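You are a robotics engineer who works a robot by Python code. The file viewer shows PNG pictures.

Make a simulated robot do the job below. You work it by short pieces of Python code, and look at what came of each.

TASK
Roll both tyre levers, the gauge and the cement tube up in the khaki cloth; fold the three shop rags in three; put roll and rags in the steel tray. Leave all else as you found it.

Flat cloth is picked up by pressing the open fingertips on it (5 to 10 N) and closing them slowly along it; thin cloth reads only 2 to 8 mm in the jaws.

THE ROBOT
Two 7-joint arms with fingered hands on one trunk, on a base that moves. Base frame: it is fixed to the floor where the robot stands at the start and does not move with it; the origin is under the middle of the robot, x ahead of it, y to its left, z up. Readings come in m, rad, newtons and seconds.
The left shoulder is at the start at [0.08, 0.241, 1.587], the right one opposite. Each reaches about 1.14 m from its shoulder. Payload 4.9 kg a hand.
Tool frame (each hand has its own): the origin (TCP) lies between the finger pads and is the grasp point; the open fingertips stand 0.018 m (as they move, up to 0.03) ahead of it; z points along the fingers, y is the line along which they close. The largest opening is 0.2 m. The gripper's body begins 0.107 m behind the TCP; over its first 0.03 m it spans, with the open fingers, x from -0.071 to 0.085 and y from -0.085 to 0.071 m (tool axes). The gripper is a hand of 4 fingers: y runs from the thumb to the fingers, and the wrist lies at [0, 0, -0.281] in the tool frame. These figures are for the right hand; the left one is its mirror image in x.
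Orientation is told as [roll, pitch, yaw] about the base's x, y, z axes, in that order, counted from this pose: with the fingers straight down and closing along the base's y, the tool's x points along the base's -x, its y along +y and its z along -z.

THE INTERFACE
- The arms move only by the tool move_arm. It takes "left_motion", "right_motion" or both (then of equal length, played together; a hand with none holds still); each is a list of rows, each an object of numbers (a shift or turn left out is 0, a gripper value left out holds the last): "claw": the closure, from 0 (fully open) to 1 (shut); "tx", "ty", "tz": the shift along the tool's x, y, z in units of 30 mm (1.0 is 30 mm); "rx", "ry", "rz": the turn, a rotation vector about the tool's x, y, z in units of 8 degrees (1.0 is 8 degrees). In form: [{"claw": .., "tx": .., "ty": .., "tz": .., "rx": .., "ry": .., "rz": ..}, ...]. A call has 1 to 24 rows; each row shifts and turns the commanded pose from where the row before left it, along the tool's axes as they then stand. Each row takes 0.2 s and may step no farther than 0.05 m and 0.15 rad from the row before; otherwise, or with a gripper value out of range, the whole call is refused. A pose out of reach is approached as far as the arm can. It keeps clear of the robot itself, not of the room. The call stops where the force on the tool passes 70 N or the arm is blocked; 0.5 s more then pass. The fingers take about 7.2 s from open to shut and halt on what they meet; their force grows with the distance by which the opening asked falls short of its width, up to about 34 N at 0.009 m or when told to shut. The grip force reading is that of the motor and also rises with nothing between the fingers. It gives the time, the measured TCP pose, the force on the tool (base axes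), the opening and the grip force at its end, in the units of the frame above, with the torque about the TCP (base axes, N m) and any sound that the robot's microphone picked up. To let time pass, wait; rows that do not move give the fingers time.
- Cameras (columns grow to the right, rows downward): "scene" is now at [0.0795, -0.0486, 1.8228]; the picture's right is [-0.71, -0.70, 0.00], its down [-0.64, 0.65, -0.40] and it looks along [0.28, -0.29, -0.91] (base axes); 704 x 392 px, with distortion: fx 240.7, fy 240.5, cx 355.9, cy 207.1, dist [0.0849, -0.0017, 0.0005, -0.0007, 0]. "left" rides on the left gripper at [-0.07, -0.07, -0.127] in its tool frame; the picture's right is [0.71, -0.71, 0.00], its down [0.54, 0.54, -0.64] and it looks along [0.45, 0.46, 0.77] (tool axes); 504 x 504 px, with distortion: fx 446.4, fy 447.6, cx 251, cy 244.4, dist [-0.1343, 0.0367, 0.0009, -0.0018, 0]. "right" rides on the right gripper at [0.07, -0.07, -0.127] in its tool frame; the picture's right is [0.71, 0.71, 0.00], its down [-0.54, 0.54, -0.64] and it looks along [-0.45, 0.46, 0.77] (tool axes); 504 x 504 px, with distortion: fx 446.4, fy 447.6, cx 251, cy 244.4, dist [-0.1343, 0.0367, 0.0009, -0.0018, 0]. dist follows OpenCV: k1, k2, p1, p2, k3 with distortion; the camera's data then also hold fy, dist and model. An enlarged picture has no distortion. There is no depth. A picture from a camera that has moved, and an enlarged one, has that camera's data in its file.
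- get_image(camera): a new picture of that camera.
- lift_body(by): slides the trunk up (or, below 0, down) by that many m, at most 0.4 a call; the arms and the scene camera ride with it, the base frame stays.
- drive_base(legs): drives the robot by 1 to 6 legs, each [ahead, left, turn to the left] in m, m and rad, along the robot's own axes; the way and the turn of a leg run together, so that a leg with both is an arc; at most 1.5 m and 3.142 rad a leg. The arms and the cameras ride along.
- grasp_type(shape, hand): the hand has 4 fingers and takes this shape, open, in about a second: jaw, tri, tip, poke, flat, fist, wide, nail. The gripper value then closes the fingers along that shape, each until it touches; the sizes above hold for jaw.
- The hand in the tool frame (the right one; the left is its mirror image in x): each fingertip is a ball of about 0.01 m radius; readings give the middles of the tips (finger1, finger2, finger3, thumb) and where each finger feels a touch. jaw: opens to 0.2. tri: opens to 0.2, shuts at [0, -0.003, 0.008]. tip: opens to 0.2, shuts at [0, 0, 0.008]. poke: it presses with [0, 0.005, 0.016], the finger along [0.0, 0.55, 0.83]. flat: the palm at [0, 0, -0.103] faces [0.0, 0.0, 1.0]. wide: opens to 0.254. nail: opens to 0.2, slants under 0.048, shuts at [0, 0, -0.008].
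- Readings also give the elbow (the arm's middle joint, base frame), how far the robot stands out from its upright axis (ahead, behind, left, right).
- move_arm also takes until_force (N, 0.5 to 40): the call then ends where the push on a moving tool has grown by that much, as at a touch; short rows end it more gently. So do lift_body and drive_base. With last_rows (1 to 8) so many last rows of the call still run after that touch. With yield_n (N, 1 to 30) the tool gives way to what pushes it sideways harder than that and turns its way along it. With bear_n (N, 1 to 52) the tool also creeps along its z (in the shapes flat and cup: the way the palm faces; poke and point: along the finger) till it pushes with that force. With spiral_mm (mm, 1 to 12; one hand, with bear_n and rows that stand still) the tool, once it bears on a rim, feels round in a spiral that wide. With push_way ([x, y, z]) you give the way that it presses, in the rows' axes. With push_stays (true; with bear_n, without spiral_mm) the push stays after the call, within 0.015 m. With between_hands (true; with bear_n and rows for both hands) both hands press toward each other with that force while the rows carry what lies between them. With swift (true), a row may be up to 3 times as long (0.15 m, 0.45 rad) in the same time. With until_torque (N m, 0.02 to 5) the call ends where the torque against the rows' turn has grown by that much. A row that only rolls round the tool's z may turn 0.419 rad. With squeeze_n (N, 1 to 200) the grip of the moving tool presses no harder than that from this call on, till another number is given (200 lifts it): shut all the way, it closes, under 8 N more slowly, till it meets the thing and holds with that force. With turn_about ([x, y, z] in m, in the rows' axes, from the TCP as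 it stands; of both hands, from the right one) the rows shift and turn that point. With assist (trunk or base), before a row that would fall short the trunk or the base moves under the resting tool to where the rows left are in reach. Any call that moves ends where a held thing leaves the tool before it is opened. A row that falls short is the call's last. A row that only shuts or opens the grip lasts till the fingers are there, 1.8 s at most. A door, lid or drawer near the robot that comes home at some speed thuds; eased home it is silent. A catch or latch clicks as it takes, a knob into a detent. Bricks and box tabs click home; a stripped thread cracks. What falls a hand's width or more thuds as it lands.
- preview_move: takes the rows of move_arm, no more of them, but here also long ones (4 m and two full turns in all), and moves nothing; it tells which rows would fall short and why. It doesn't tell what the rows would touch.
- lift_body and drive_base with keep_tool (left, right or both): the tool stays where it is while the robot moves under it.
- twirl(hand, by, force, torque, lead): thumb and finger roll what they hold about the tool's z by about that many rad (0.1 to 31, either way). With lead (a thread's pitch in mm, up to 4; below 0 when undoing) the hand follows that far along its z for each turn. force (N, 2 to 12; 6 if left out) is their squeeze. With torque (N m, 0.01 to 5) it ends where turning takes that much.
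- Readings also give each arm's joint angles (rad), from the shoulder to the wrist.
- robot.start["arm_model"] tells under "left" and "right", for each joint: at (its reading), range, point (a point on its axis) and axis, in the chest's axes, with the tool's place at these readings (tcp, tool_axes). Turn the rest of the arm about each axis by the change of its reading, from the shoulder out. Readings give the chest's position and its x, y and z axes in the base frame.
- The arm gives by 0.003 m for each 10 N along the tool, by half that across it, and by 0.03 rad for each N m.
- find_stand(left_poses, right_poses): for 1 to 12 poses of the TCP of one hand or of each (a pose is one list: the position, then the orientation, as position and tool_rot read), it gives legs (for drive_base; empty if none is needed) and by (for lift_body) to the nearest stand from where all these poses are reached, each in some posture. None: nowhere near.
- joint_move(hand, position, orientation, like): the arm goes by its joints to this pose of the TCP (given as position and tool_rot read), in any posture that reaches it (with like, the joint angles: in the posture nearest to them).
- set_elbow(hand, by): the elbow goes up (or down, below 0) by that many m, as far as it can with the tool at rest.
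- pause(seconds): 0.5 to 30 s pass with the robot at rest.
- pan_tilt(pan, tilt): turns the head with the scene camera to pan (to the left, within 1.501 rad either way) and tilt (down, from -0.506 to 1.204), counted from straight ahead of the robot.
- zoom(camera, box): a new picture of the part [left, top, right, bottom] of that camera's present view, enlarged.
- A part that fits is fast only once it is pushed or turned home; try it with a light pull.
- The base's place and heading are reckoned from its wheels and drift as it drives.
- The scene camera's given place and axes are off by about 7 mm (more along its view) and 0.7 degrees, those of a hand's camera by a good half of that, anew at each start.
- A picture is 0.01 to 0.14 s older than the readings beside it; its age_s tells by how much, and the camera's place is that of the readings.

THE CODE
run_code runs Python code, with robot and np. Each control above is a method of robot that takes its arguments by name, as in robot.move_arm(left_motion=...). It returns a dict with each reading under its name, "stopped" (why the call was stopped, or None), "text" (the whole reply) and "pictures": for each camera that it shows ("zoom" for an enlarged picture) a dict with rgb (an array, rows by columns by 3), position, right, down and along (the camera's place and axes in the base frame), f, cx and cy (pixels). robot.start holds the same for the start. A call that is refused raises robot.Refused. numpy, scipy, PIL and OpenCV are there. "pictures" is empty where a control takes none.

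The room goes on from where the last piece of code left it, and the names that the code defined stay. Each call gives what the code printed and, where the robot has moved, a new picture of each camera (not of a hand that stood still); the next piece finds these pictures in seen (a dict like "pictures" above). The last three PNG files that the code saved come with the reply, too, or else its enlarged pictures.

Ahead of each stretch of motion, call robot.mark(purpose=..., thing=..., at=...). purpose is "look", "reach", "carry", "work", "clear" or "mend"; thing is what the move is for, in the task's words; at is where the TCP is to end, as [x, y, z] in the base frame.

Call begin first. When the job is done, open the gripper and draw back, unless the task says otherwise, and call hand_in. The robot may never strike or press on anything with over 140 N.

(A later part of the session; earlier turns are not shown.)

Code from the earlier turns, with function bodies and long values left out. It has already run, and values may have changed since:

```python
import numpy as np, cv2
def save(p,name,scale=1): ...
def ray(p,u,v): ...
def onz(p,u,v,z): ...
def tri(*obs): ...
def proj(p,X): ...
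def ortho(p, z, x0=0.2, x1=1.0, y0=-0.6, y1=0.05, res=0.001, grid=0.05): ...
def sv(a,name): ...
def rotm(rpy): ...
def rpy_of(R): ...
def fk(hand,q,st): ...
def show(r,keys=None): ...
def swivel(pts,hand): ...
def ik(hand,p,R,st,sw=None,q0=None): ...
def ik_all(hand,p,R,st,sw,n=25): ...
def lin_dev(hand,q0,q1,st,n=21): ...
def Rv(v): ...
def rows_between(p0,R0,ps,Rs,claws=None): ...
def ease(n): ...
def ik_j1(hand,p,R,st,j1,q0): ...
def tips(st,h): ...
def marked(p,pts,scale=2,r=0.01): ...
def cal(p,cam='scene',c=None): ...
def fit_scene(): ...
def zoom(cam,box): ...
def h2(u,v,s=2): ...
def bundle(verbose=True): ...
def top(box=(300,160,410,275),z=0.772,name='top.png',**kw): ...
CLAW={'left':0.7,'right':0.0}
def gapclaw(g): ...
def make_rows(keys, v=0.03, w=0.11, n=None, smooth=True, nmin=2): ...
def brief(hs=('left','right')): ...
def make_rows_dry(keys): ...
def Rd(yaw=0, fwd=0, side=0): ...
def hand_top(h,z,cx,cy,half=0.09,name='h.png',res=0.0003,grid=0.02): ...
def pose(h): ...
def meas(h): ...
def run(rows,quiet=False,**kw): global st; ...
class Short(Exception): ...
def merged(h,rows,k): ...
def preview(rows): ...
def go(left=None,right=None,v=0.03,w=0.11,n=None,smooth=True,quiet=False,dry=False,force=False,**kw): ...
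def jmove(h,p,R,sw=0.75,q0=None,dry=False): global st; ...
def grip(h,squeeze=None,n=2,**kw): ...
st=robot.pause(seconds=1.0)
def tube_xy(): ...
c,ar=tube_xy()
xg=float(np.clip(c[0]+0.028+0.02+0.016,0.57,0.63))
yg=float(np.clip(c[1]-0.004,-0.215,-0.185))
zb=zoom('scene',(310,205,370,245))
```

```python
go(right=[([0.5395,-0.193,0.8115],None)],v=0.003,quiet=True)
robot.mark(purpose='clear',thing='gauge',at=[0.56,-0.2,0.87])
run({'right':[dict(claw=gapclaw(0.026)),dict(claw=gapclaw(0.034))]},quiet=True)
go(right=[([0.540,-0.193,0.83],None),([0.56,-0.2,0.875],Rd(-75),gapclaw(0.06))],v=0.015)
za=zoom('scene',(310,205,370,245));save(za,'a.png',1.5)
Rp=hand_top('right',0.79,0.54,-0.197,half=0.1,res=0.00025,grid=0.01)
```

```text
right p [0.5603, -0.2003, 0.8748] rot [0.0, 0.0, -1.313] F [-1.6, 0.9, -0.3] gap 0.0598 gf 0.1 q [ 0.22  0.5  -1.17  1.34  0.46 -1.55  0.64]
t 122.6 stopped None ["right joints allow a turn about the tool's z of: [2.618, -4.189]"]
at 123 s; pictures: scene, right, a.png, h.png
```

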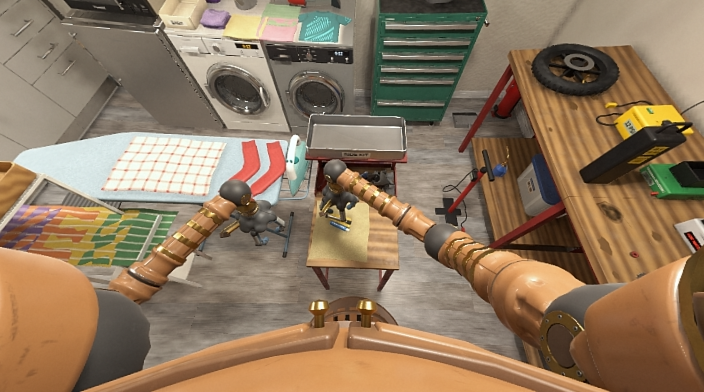

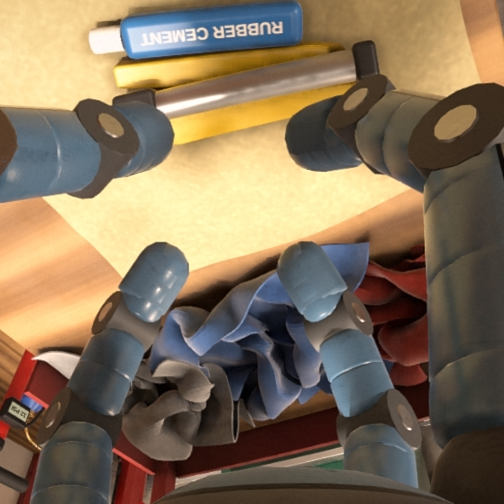

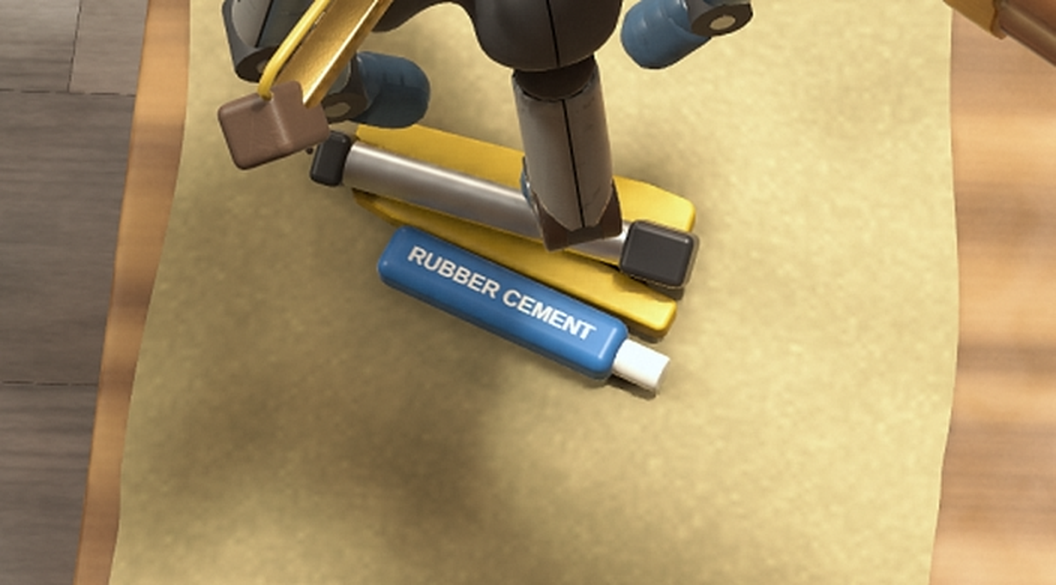

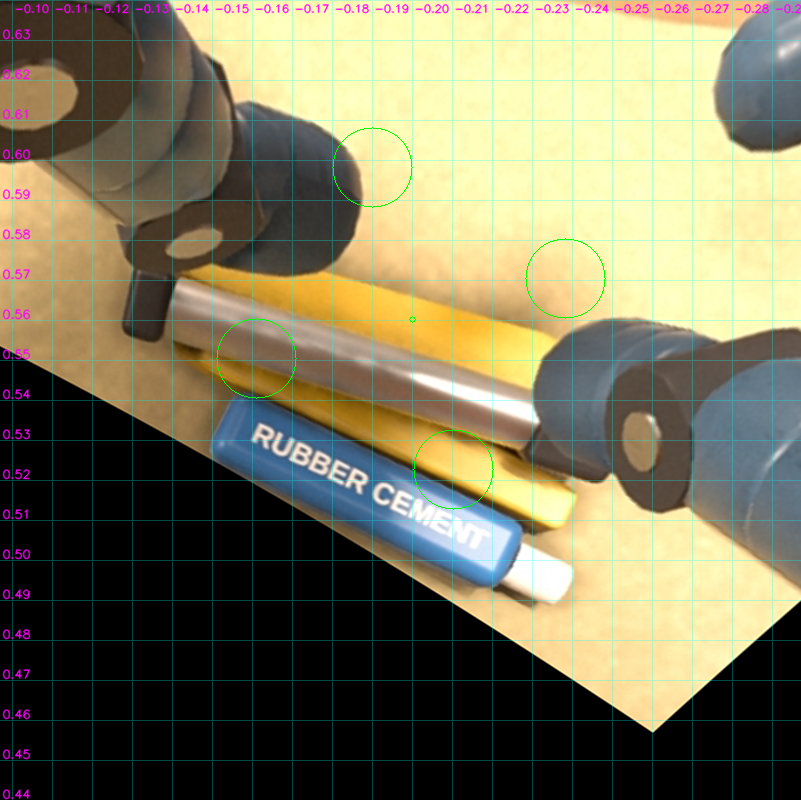

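```python
za=zoom('scene',(310,205,370,245));save(za,'a.png',1.5)
Rp=hand_top('right',0.783,0.54,-0.197,half=0.1,res=0.00025,grid=0.01)
```

```text
at 123 s; pictures: a.png, h.png
```

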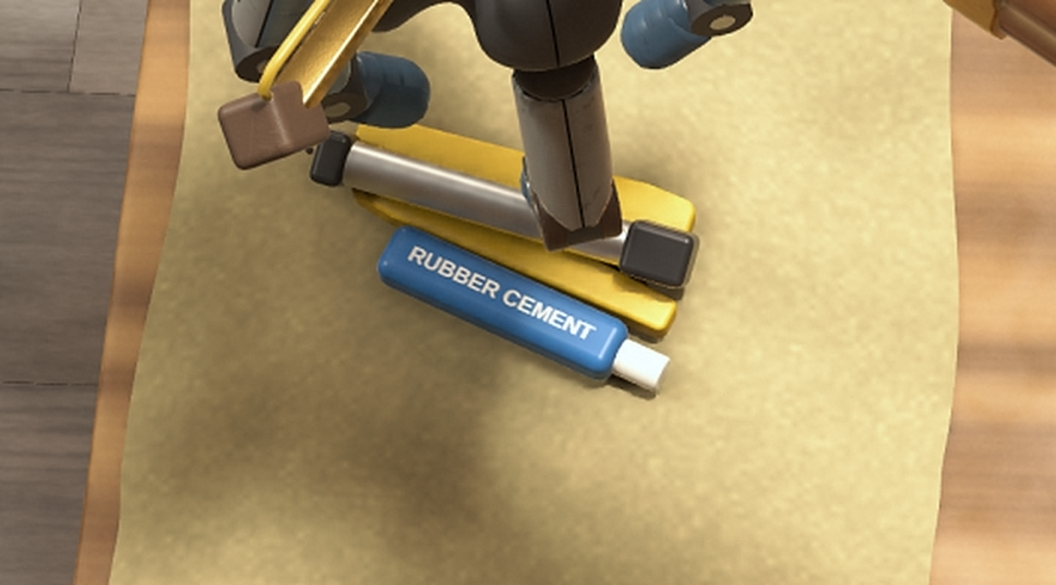

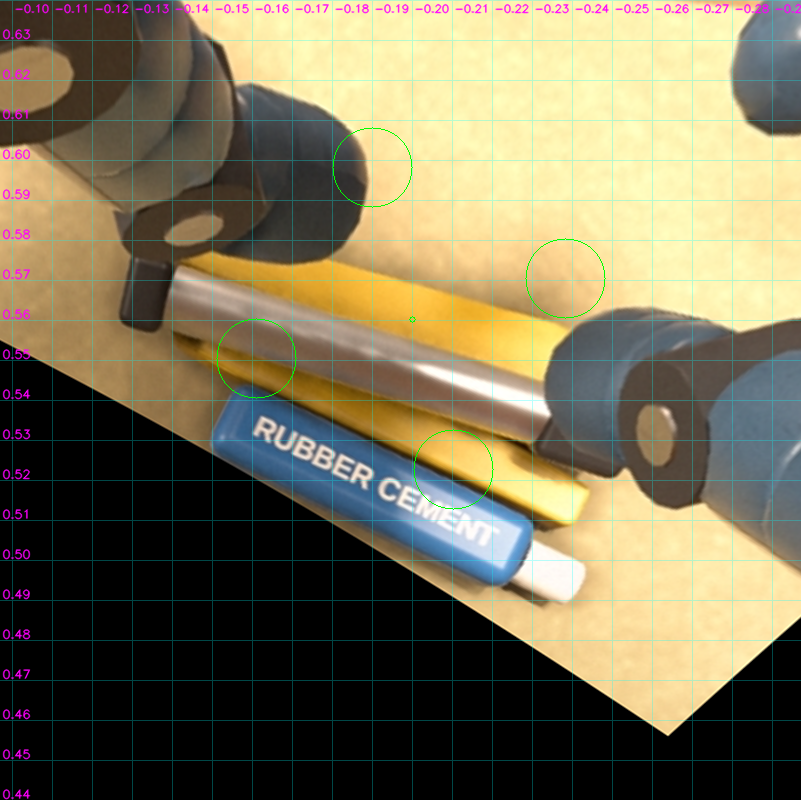

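```python
robot.mark(purpose='mend',thing='tyre levers, gauge and cement tube',at=[0.545,-0.2,0.793])
go(right=[([0.541,-0.192,0.825],Rd(-64),gapclaw(0.122)),([0.539,-0.192,0.7925],Rd(-64))],v=0.012)
run({'right':[dict(claw=gapclaw(g)) for g in (0.11,0.10,0.092,0.085,0.082,0.082)]},squeeze_n=4)
print(st['right_fingertips'])
Rp=hand_top('right',0.783,0.54,-0.197,half=0.1,res=0.00025,grid=0.01)
```

```text
right p [0.5391, -0.1927, 0.7921] rot [-0.005, -0.004, -1.124] F [0.4, -0.7, 2.0] gap 0.1217 gf 0.0 q [ 0.14  0.5  -1.22  1.14  0.48 -1.35  0.48]
t 125.5 stopped None ["right joints allow a turn about the tool's z of: [2.793, -3.84]"]
right p [0.5393, -0.1926, 0.7928] rot [-0.004, -0.004, -1.124] F [0.7, -0.8, 4.0] gap 0.0806 gf 1.8 q [ 0.15  0.5  -1.22  1.14  0.47 -1.35  0.48]
t 128.2 stopped None ['left_mean force: [-1.13, 0.21, -2.68]', 'right_mean force: [0.47, -0.71, 2.33]', 'right_touch: [[0.042, 0.0052, 0.009], [0.0035, 0.0432, 0.0127], [-0.0419, -0.0049, 0.0116], [-0.0054, -0.0435, 0.0077]]', "right joints allow a turn about the tool's z of: [2.793, -3.84]"]
[[0.0474, -0.001, 0.0082], [-0.001, 0.0477, 0.0081], [-0.0479, -0.0002, 0.0065], [-0.0001, -0.0505, 0.0077]]
at 128 s; pictures: scene, right, h.png
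```

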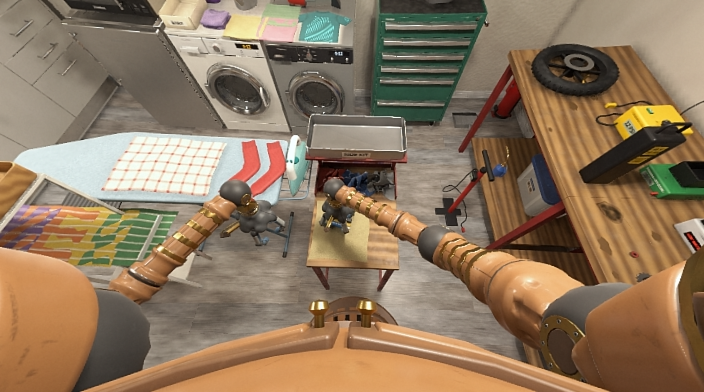

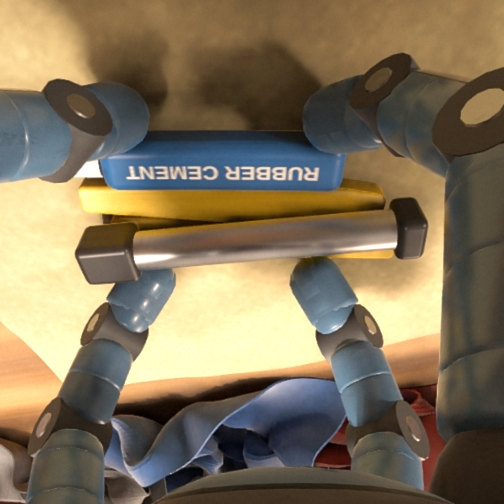

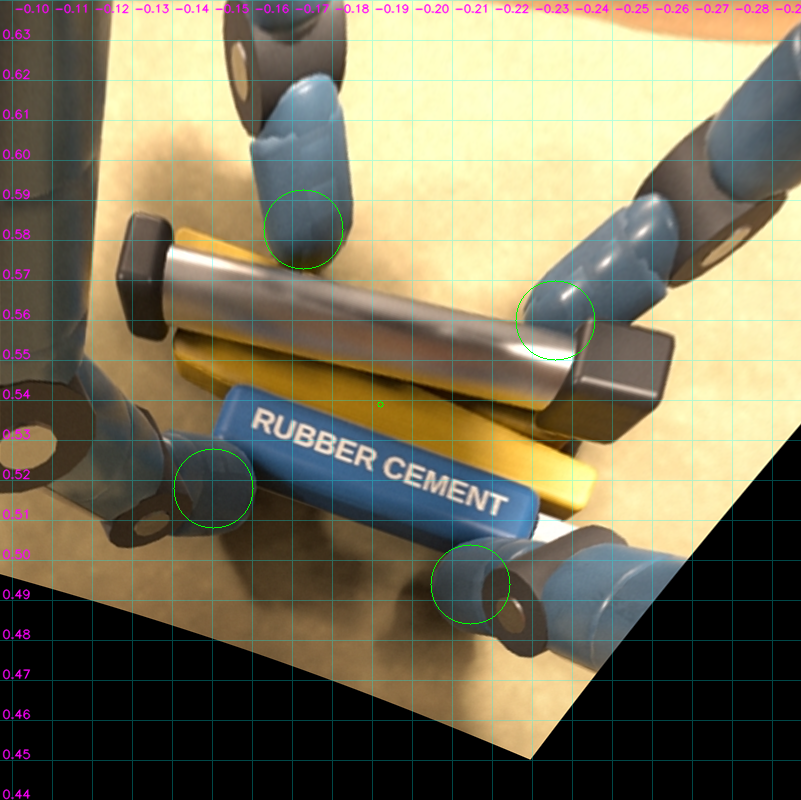

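```python
go(right=[([0.546,-0.201,0.7935],Rd(-47.5))],v=0.004,w=0.04)
robot.mark(purpose='clear',thing='tyre levers, gauge and cement tube',at=[0.56,-0.2,0.86])
run({'right':[dict(claw=gapclaw(g)) for g in (0.087,0.092,0.098,0.105)]},quiet=True)
go(right=[([0.546,-0.201,0.825],None),([0.56,-0.203,0.87],Rd(-75))],v=0.015)
za=zoom('scene',(310,205,370,245));save(za,'a.png',1.5)
Rp=hand_top('right',0.783,0.56,-0.197,half=0.12,res=0.0003,grid=0.01)
```

```text
right p [0.546, -0.2018, 0.793] rot [0.0, -0.003, -0.832] F [-0.5, 2.0, 0.4] gap 0.0818 gf 0.7 q [ 0.19  0.53 -1.31  1.14  0.52 -1.33  0.2 ]
t 130.2 stopped None ['right_touch: [[0.0438, 0.0058, 0.0078], -, [-0.0433, -0.0052, 0.0137], [-0.0063, -0.0439, 0.0088]]', "right joints allow a turn about the tool's z of: [2.967, -3.491]"]
right p [0.5595, -0.2035, 0.8697] rot [0.0, 0.0, -1.316] F [-0.9, 0.3, -1.3] gap 0.1051 gf 0.0 q [ 0.23  0.51 -1.19  1.33  0.46 -1.54  0.65]
t 134.2 stopped None ["right joints allow a turn about the tool's z of: [2.618, -4.189]"]
at 134 s; pictures: scene, right, a.png, h.png
```

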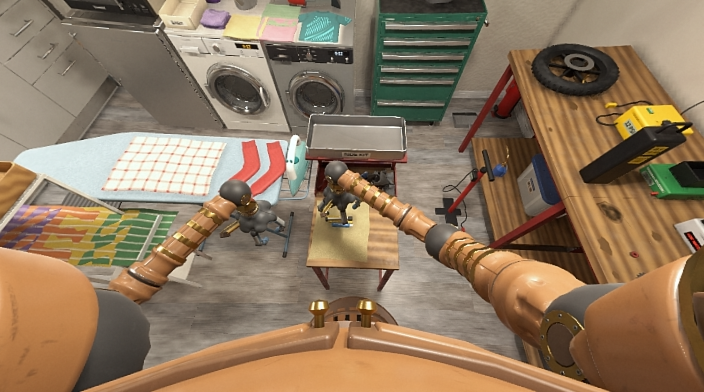

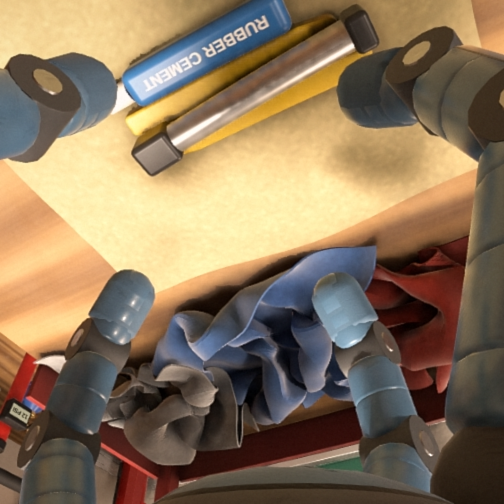

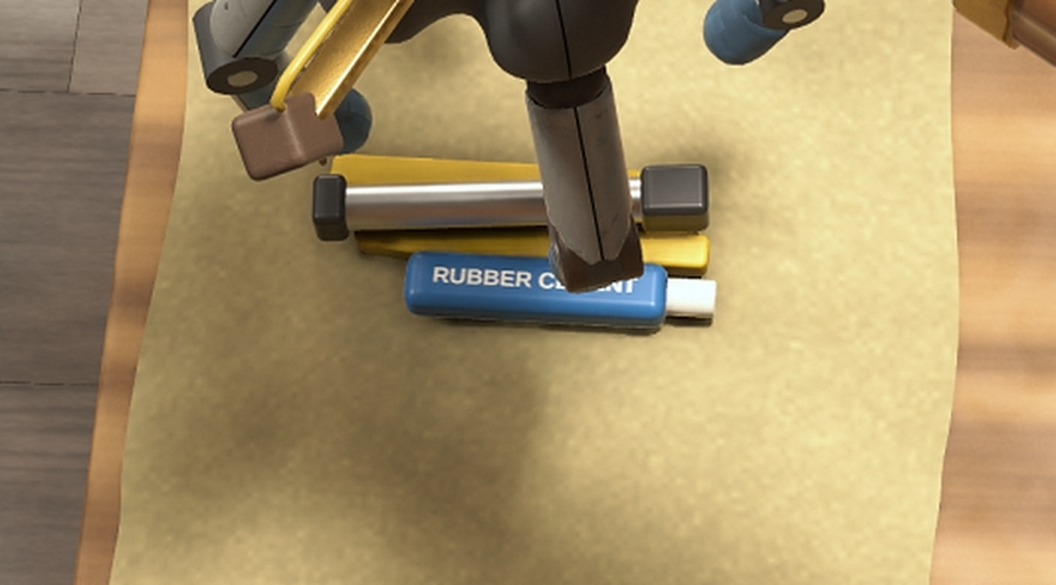

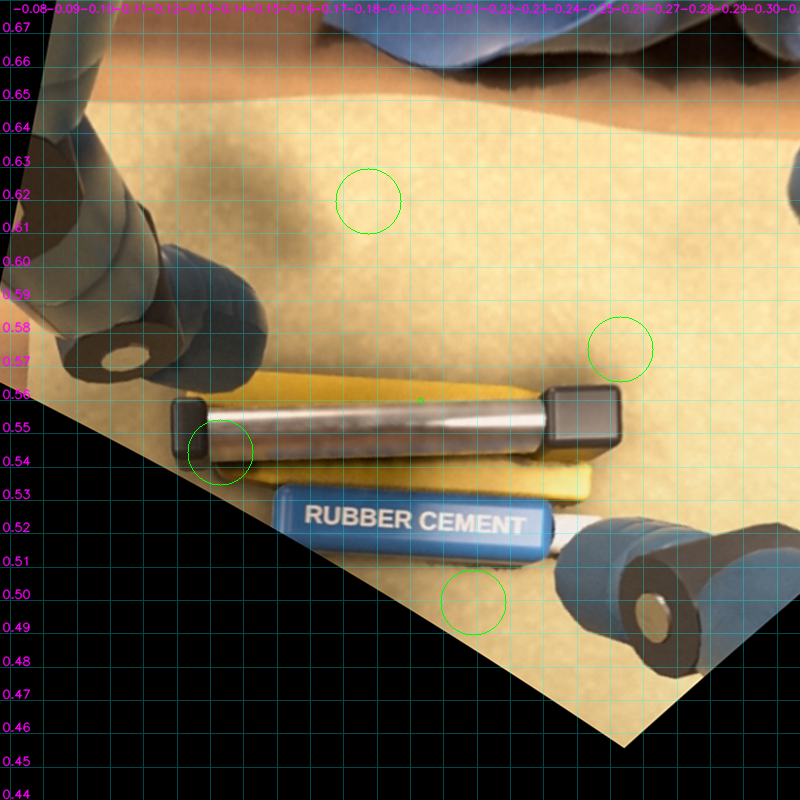

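```python
robot.mark(purpose='reach',thing='khaki cloth',at=[0.631,-0.2,0.79])
st=robot.grasp_type(shape='tip',hand='right');CLAW['right']=0
go(right=[([0.61,-0.2,0.86],Rd(-92.5,2),gapclaw(0.07)),([0.63,-0.2,0.825],None,gapclaw(0.035)),([0.631,-0.2,0.797],None,gapclaw(0.028))],v=0.015)
print(st['right_fingertips'])
Rp=hand_top('right',0.773,0.62,-0.2,half=0.08,res=0.0002,grid=0.01)
```

```text
right p [0.6309, -0.2007, 0.7969] rot [0.038, 0.0, -1.614] F [-0.2, 0.0, 2.1] gap 0.0331 gf 3.3 q [-0.03  0.62 -1.01  0.87  0.51 -1.24  0.83]
t 141.1 stopped None ["right joints allow a turn about the tool's z of: [2.269, -4.014]"]
[[0.14, 0.0005, -0.008], [0.0001, 0.0239, 0.0066], [-0.1442, -0.0001, -0.011], [-0.0005, -0.0245, 0.0069]]
at 141 s; pictures: scene, right, h.png
```

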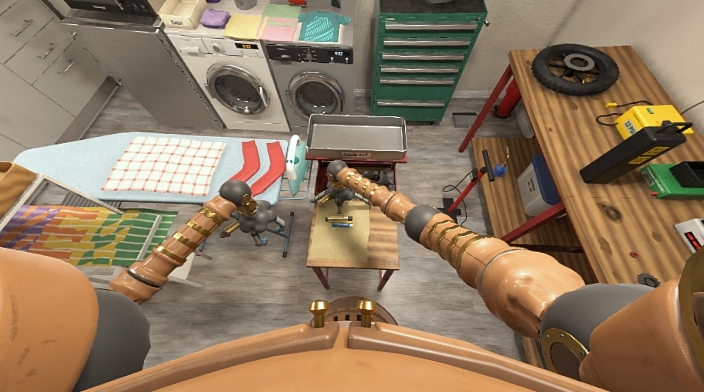

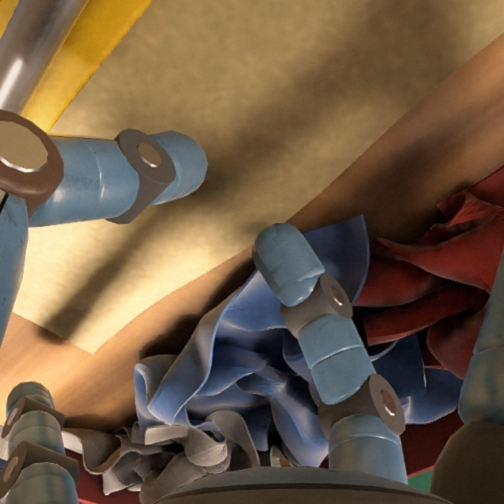

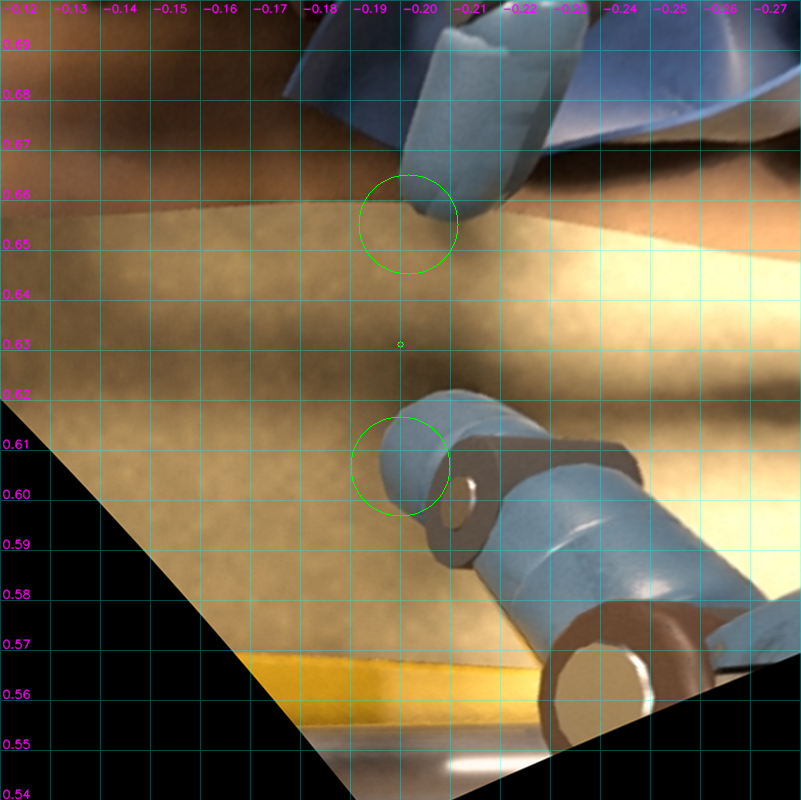

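```python
go(right=[([0.630,-0.2,0.7915],None)],v=0.004,quiet=True)
run({'right':[dict()]*3},bear_n=7)
print(st['right_fingertips'])
n=8
run({'right':[dict(claw=gapclaw(0.028*(1-(i+1)/n)),ty=-0.4/n) for i in range(n)]+[dict(claw=1.0)]*2},bear_n=7,squeeze_n=20)
print(st['right_fingertips'])
save(zoom('right',(100,60,400,360)),'h.png',1.5)
```

```text
right p [0.6302, -0.2003, 0.7897] rot [0.037, 0.0, -1.614] F [-1.5, 0.9, 5.7] gap 0.0283 gf 0.0 q [-0.05  0.62 -1.    0.83  0.52 -1.22  0.83]
t 142.8 stopped None ['left_mean force: [-1.19, 0.19, -2.62]', 'right_mean force: [-0.95, 1.02, 4.05]', "right joints allow a turn about the tool's z of: [2.269, -4.014]"]
[[0.1457, -0.0006, -0.0137], [0.0003, 0.0225, 0.0088], [-0.1459, 0.0002, -0.0136], [-0.0007, -0.0226, 0.0082]]
right p [0.6195, -0.1995, 0.7901] rot [0.042, 0.0, -1.614] F [-0.4, 0.1, 9.3] gap 0.0 gf 20.1 q [-0.02  0.59 -1.01  0.89  0.48 -1.24  0.85]
t 145.3 stopped None ['left_mean force: [-1.21, 0.2, -2.61]', 'right_mean force: [0.35, -0.27, 9.32]', "right joints allow a turn about the tool's z of: [2.269, -4.014]"]
[[0.1375, 0.0005, -0.0058], [-0.0001, 0.006, 0.0092], [-0.1372, 0.0, -0.0071], [-0.0003, -0.0063, 0.0087]]
at 145 s; pictures: scene, right, h.png
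```

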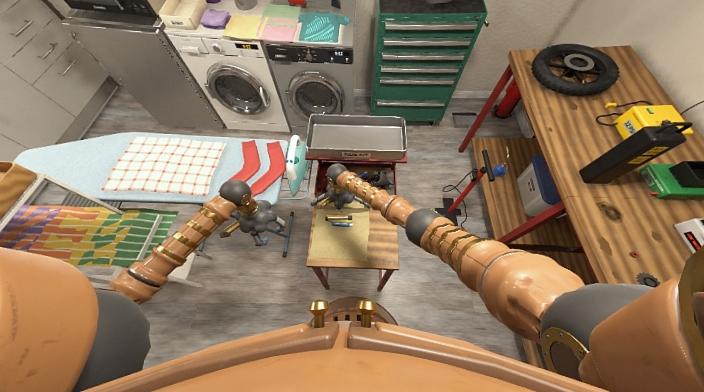

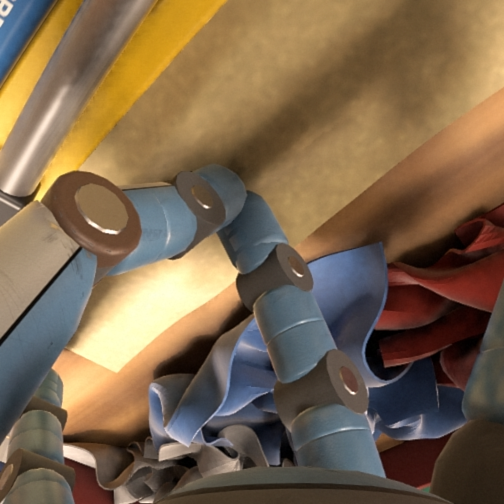

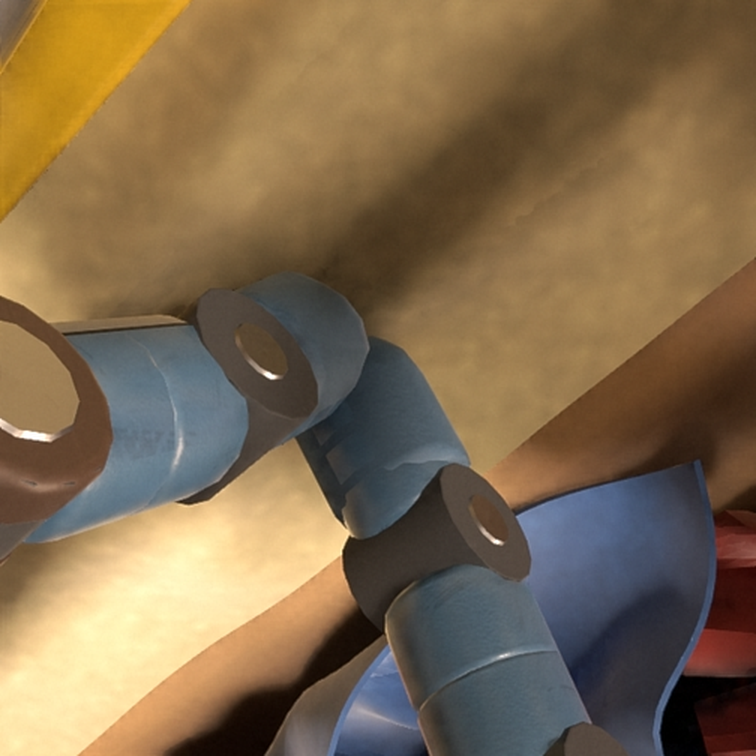

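```python
Rp=hand_top('right',0.773,0.62,-0.2,half=0.12,res=0.0003,grid=0.01)
T0=top()
```

```text
at 145 s; pictures: h.png, top.png
```

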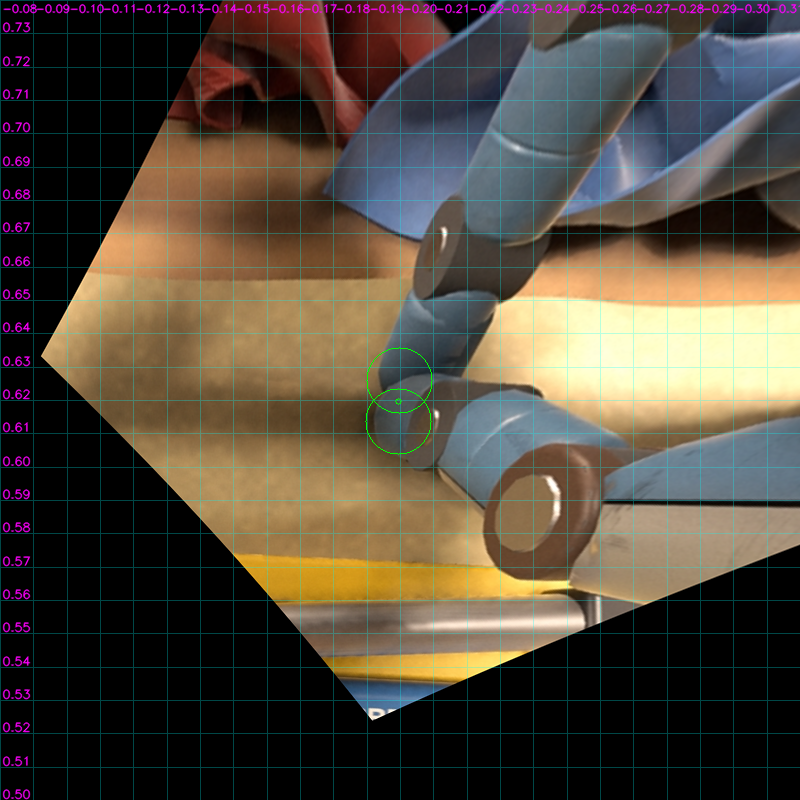

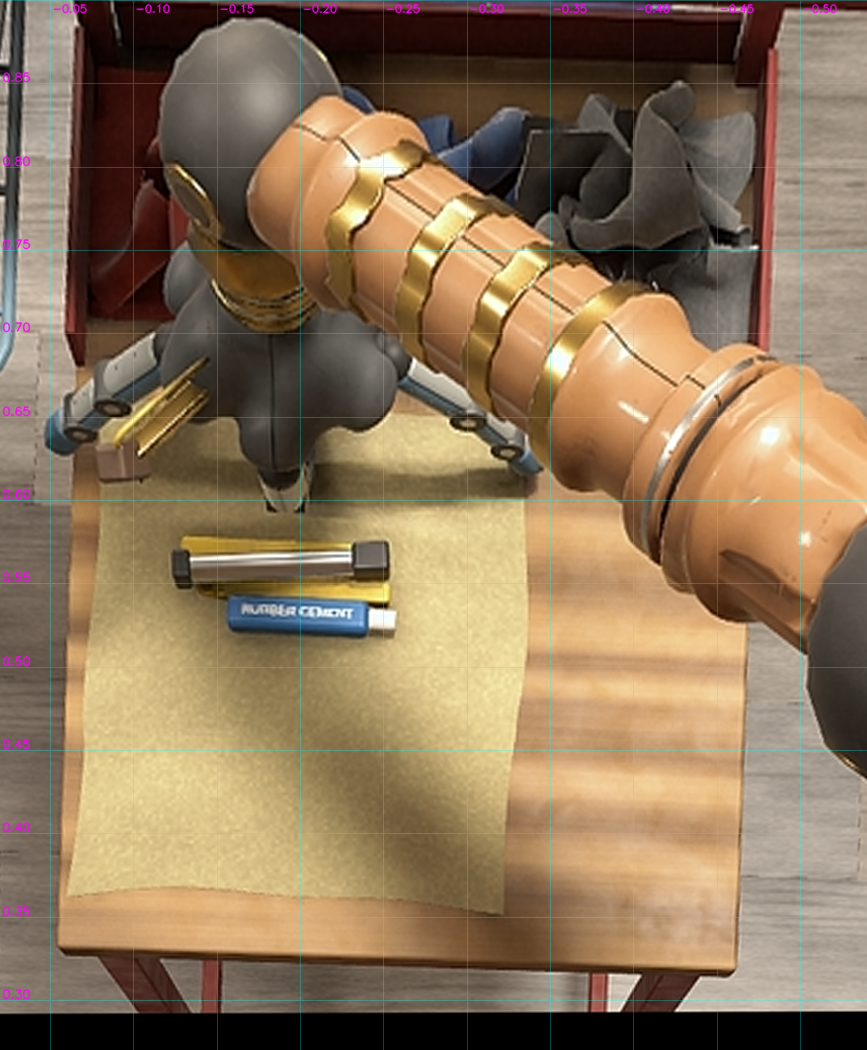

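```python
robot.mark(purpose='work',thing='khaki cloth',at=[0.617,-0.2,0.81])
go(right=[([0.617,-0.1995,0.808],None)],v=0.006)
save(zoom('right',(100,60,400,360)),'h.png',1.5)
```

```text
right p [0.6154, -0.1997, 0.8083] rot [0.04, 0.0, -1.614] F [0.2, -0.4, -0.9] gap 0.0 gf 8.8 q [ 0.02  0.57 -1.02  0.98  0.46 -1.31  0.86]
t 146.7 stopped None ["right joints allow a turn about the tool's z of: [2.269, -4.189]"]
at 147 s; pictures: scene, right, h.png
```

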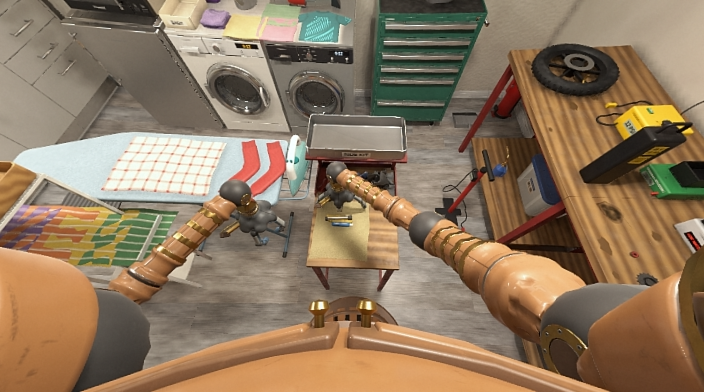

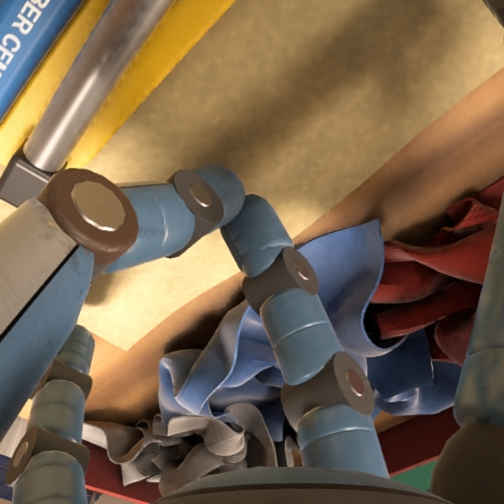

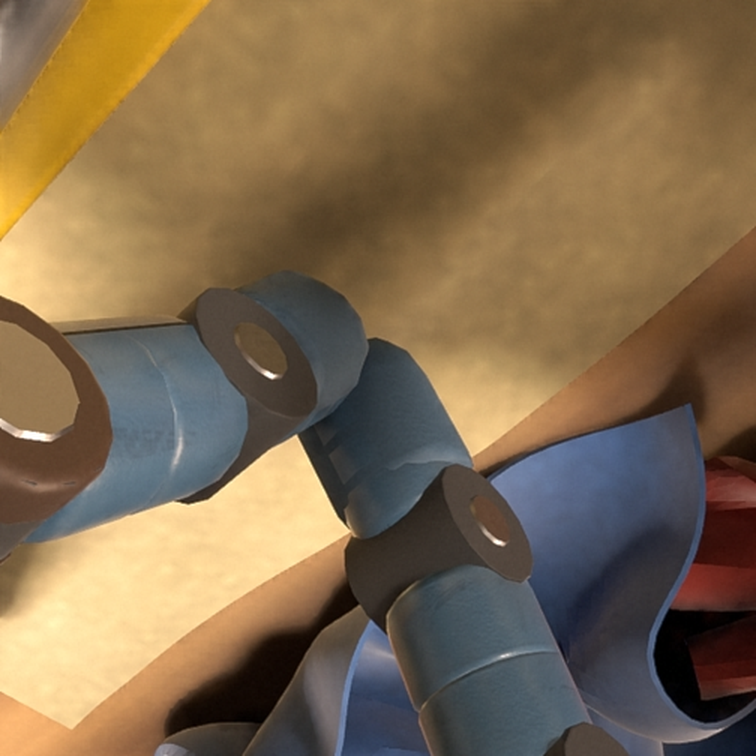

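```python
Rp=hand_top('right',0.773,0.62,-0.2,half=0.12,res=0.0003,grid=0.01)
save(zoom('left',(60,150,360,420)),'l.png',2)
```

```text
at 147 s; pictures: h.png, l.png
```

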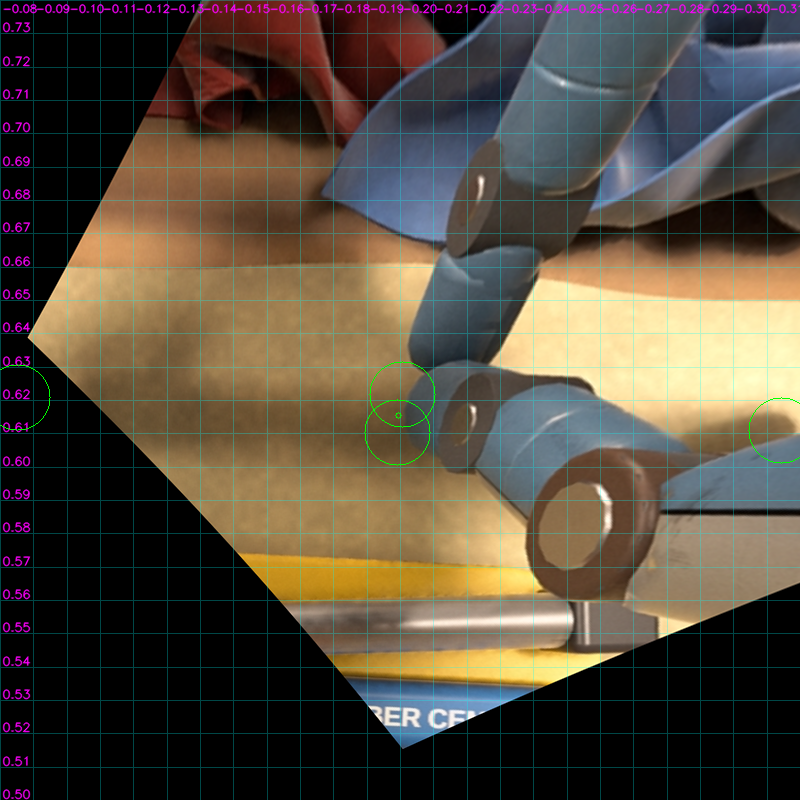

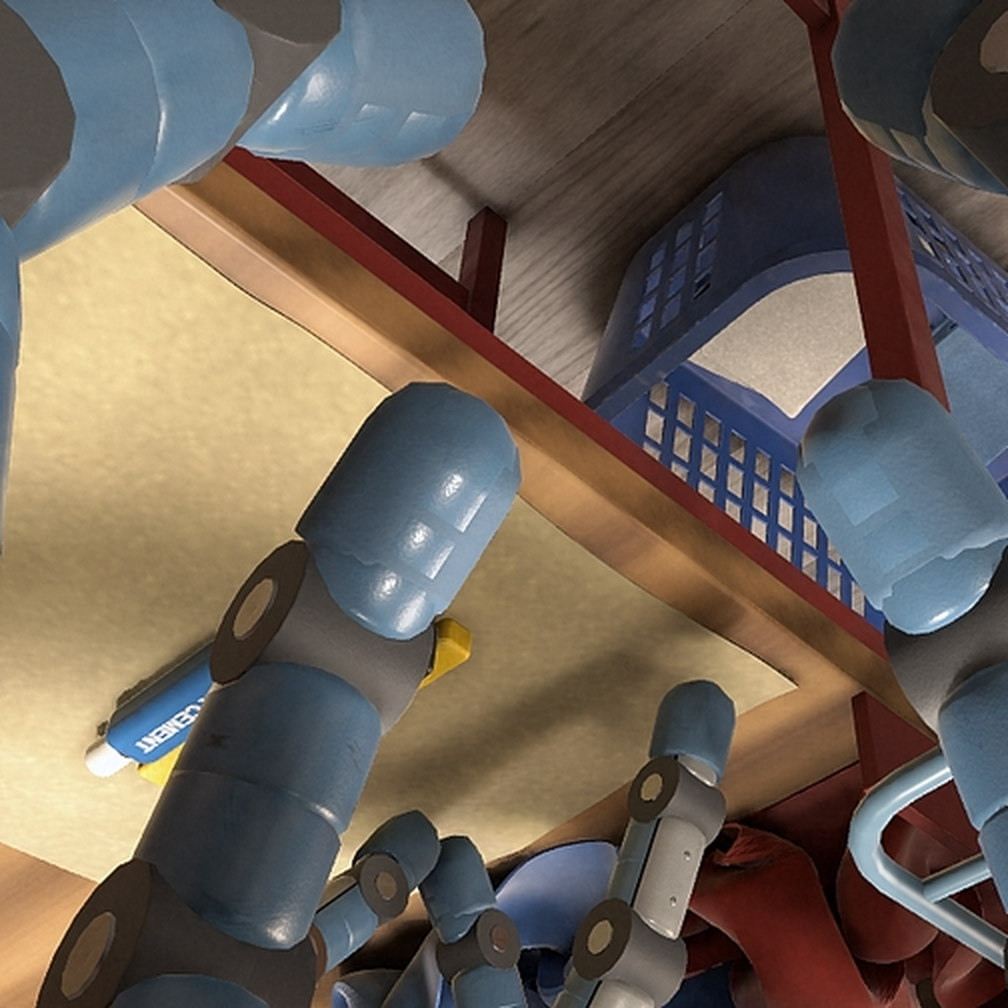

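```python
robot.mark(purpose='mend',thing='khaki cloth',at=[0.623,-0.2,0.79])
go(right=[([0.623,-0.2,0.803],Rd(-92.5),gapclaw(0.045)),([0.6235,-0.2,0.7935],None)],v=0.005)
print(st['right_torque'],st['right_fingertips'])
run({'right':[dict()]*5},bear_n=9)
print(st['right_torque'],st['right_fingertips'])
n=8
run({'right':[dict(claw=gapclaw(0.045-0.024*(i+1)/n),ty=-0.3/n) for i in range(n)]},bear_n=9,squeeze_n=30)
print(st['right_torque'],st['right_fingertips'])
save(zoom('right',(100,60,400,360)),'a.png',1.5)
Rp=hand_top('right',0.773,0.62,-0.2,half=0.12,res=0.0003,grid=0.01)
```

```text
right p [0.6239, -0.2002, 0.7936] rot [-0.005, -0.002, -1.62] F [0.1, -0.1, 2.9] gap 0.0458 gf 0.1 q [-0.06  0.62 -0.98  0.83  0.54 -1.26  0.81]
t 149.3 stopped None ["right joints allow a turn about the tool's z of: [2.269, -4.014]"]
[0.03, 0.12, -0.01] [[0.1457, 0.0002, -0.0129], [0.0005, 0.0311, 0.0082], [-0.1466, 0.0001, -0.0128], [-0.0004, -0.0321, 0.0077]]
right p [0.6241, -0.2001, 0.7889] rot [-0.005, 0.0, -1.62] F [-0.4, -0.4, 7.5] gap 0.0449 gf 0.1 q [-0.07  0.63 -0.97  0.8   0.54 -1.24  0.8 ]
t 150.9 stopped None ['left_mean force: [-1.28, -0.13, -3.02]', 'right_mean force: [0.29, -0.19, 4.21]', 'right_touch: [-, [0.0016, 0.0288, 0.0191], -, -]', "right joints allow a turn about the tool's z of: [2.269, -4.014]"]
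[-0.02, 0.11, -0.09] [[0.1457, 0.0002, -0.0129], [-0.0005, 0.0311, 0.0078], [-0.1466, 0.0001, -0.0128], [-0.0004, -0.0321, 0.0077]]
right p [0.6145, -0.1998, 0.7829] rot [-0.005, -0.002, -1.62] F [0.6, 1.0, 2.8] gap 0.0209 gf 15.7 q [-0.06  0.61 -0.98  0.83  0.53 -1.24  0.82]
t 153.1 stopped None ["right joints allow a turn about the tool's z of: [2.269, -4.014]"]
[-0.25, 0.3, -0.04] [[0.1341, -0.0002, -0.0028], [0.0, 0.004, -0.0024], [-0.1345, -0.0004, -0.0049], [0.0002, -0.0095, 0.0027]]
at 153 s; pictures: scene, right, a.png, h.png
```

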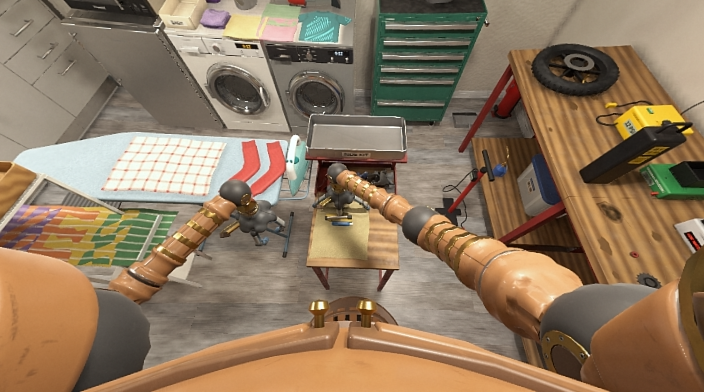

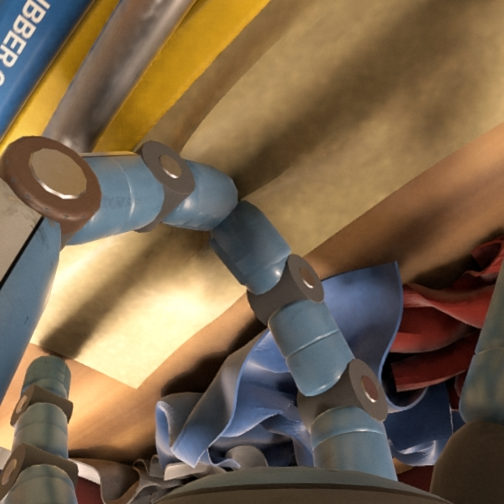

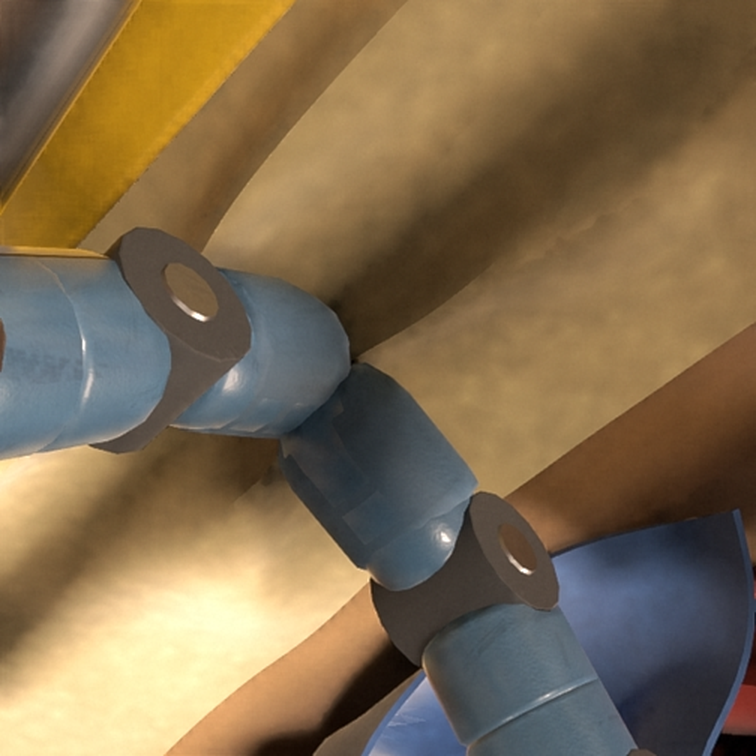

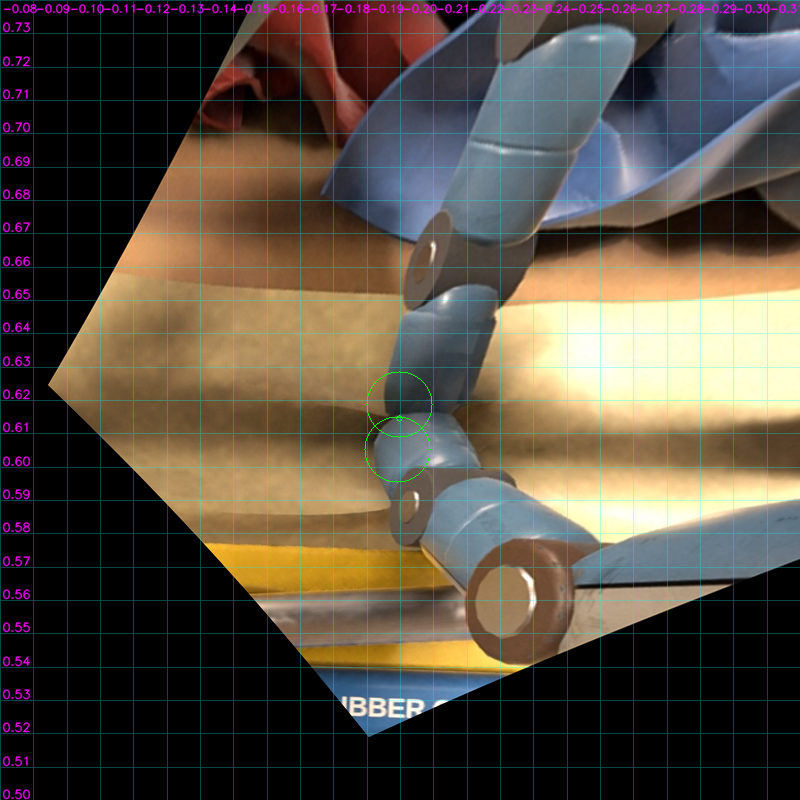

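```python
save(zoom('left',(130,320,290,450)),'l.png',2)
save(zoom('scene',(315,195,365,225)),'s.png',2)
print(st['text'])
```

```text
time_s: 153.1
left_position: [0.4402, 0.081, 0.9295]
left_tool_rot: [0.003, 0.0, 3.138]
left_wrist_force: [-1.4, -0.1, -3.1]
left_torque: [0.15, -0.53, 0.1]
left_finger_gap: 0.0595
left_gripper_force: 0.0
left_shape: jaw
left_fingertips: [[-0.0388, -0.0005, 0.0082], [-0.0006, 0.0387, 0.0085], [0.0394, -0.0004, 0.0076], [-0.0007, -0.0401, 0.008]]
left_joint angles: [1.616, 0.763, -2.044, 1.967, 0.661, -1.555, -1.019]
left_elbow: [0.072, 0.275, 1.25]
right_position: [0.6145, -0.1998, 0.7829]
right_tool_rot: [-0.005, -0.002, -1.62]
right_wrist_force: [0.6, 1.0, 2.8]
right_torque: [-0.25, 0.3, -0.04]
right_finger_gap: 0.0209
right_gripper_force: 15.7
right_shape: tip
right_fingertips: [[0.1341, -0.0002, -0.0028], [0.0, 0.004, -0.0024], [-0.1345, -0.0004, -0.0049], [0.0002, -0.0095, 0.0027]]
right_joint angles: [-0.063, 0.609, -0.977, 0.826, 0.527, -1.244, 0.817]
right_elbow: [0.325, -0.45, 1.233]
right joints allow a turn about the tool's z of: [2.269, -4.014]
trunk travel left (down, up): [-0.604, 0.236]
robot x, y, heading: [-0.0264, -0.265, 0.006]
stands out: [0.72, 0.3, 0.63, 0.32]
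chest position: [-0.0224, -0.2598, 1.5863]
chest axes: [[1.0, 0.0055, -0.0036], [-0.0055, 1.0, -0.0019], [0.0036, 0.002, 1.0]]
head pan, tilt: [-0.002, 1.098]
at 153 s; pictures: l.png, s.png
```

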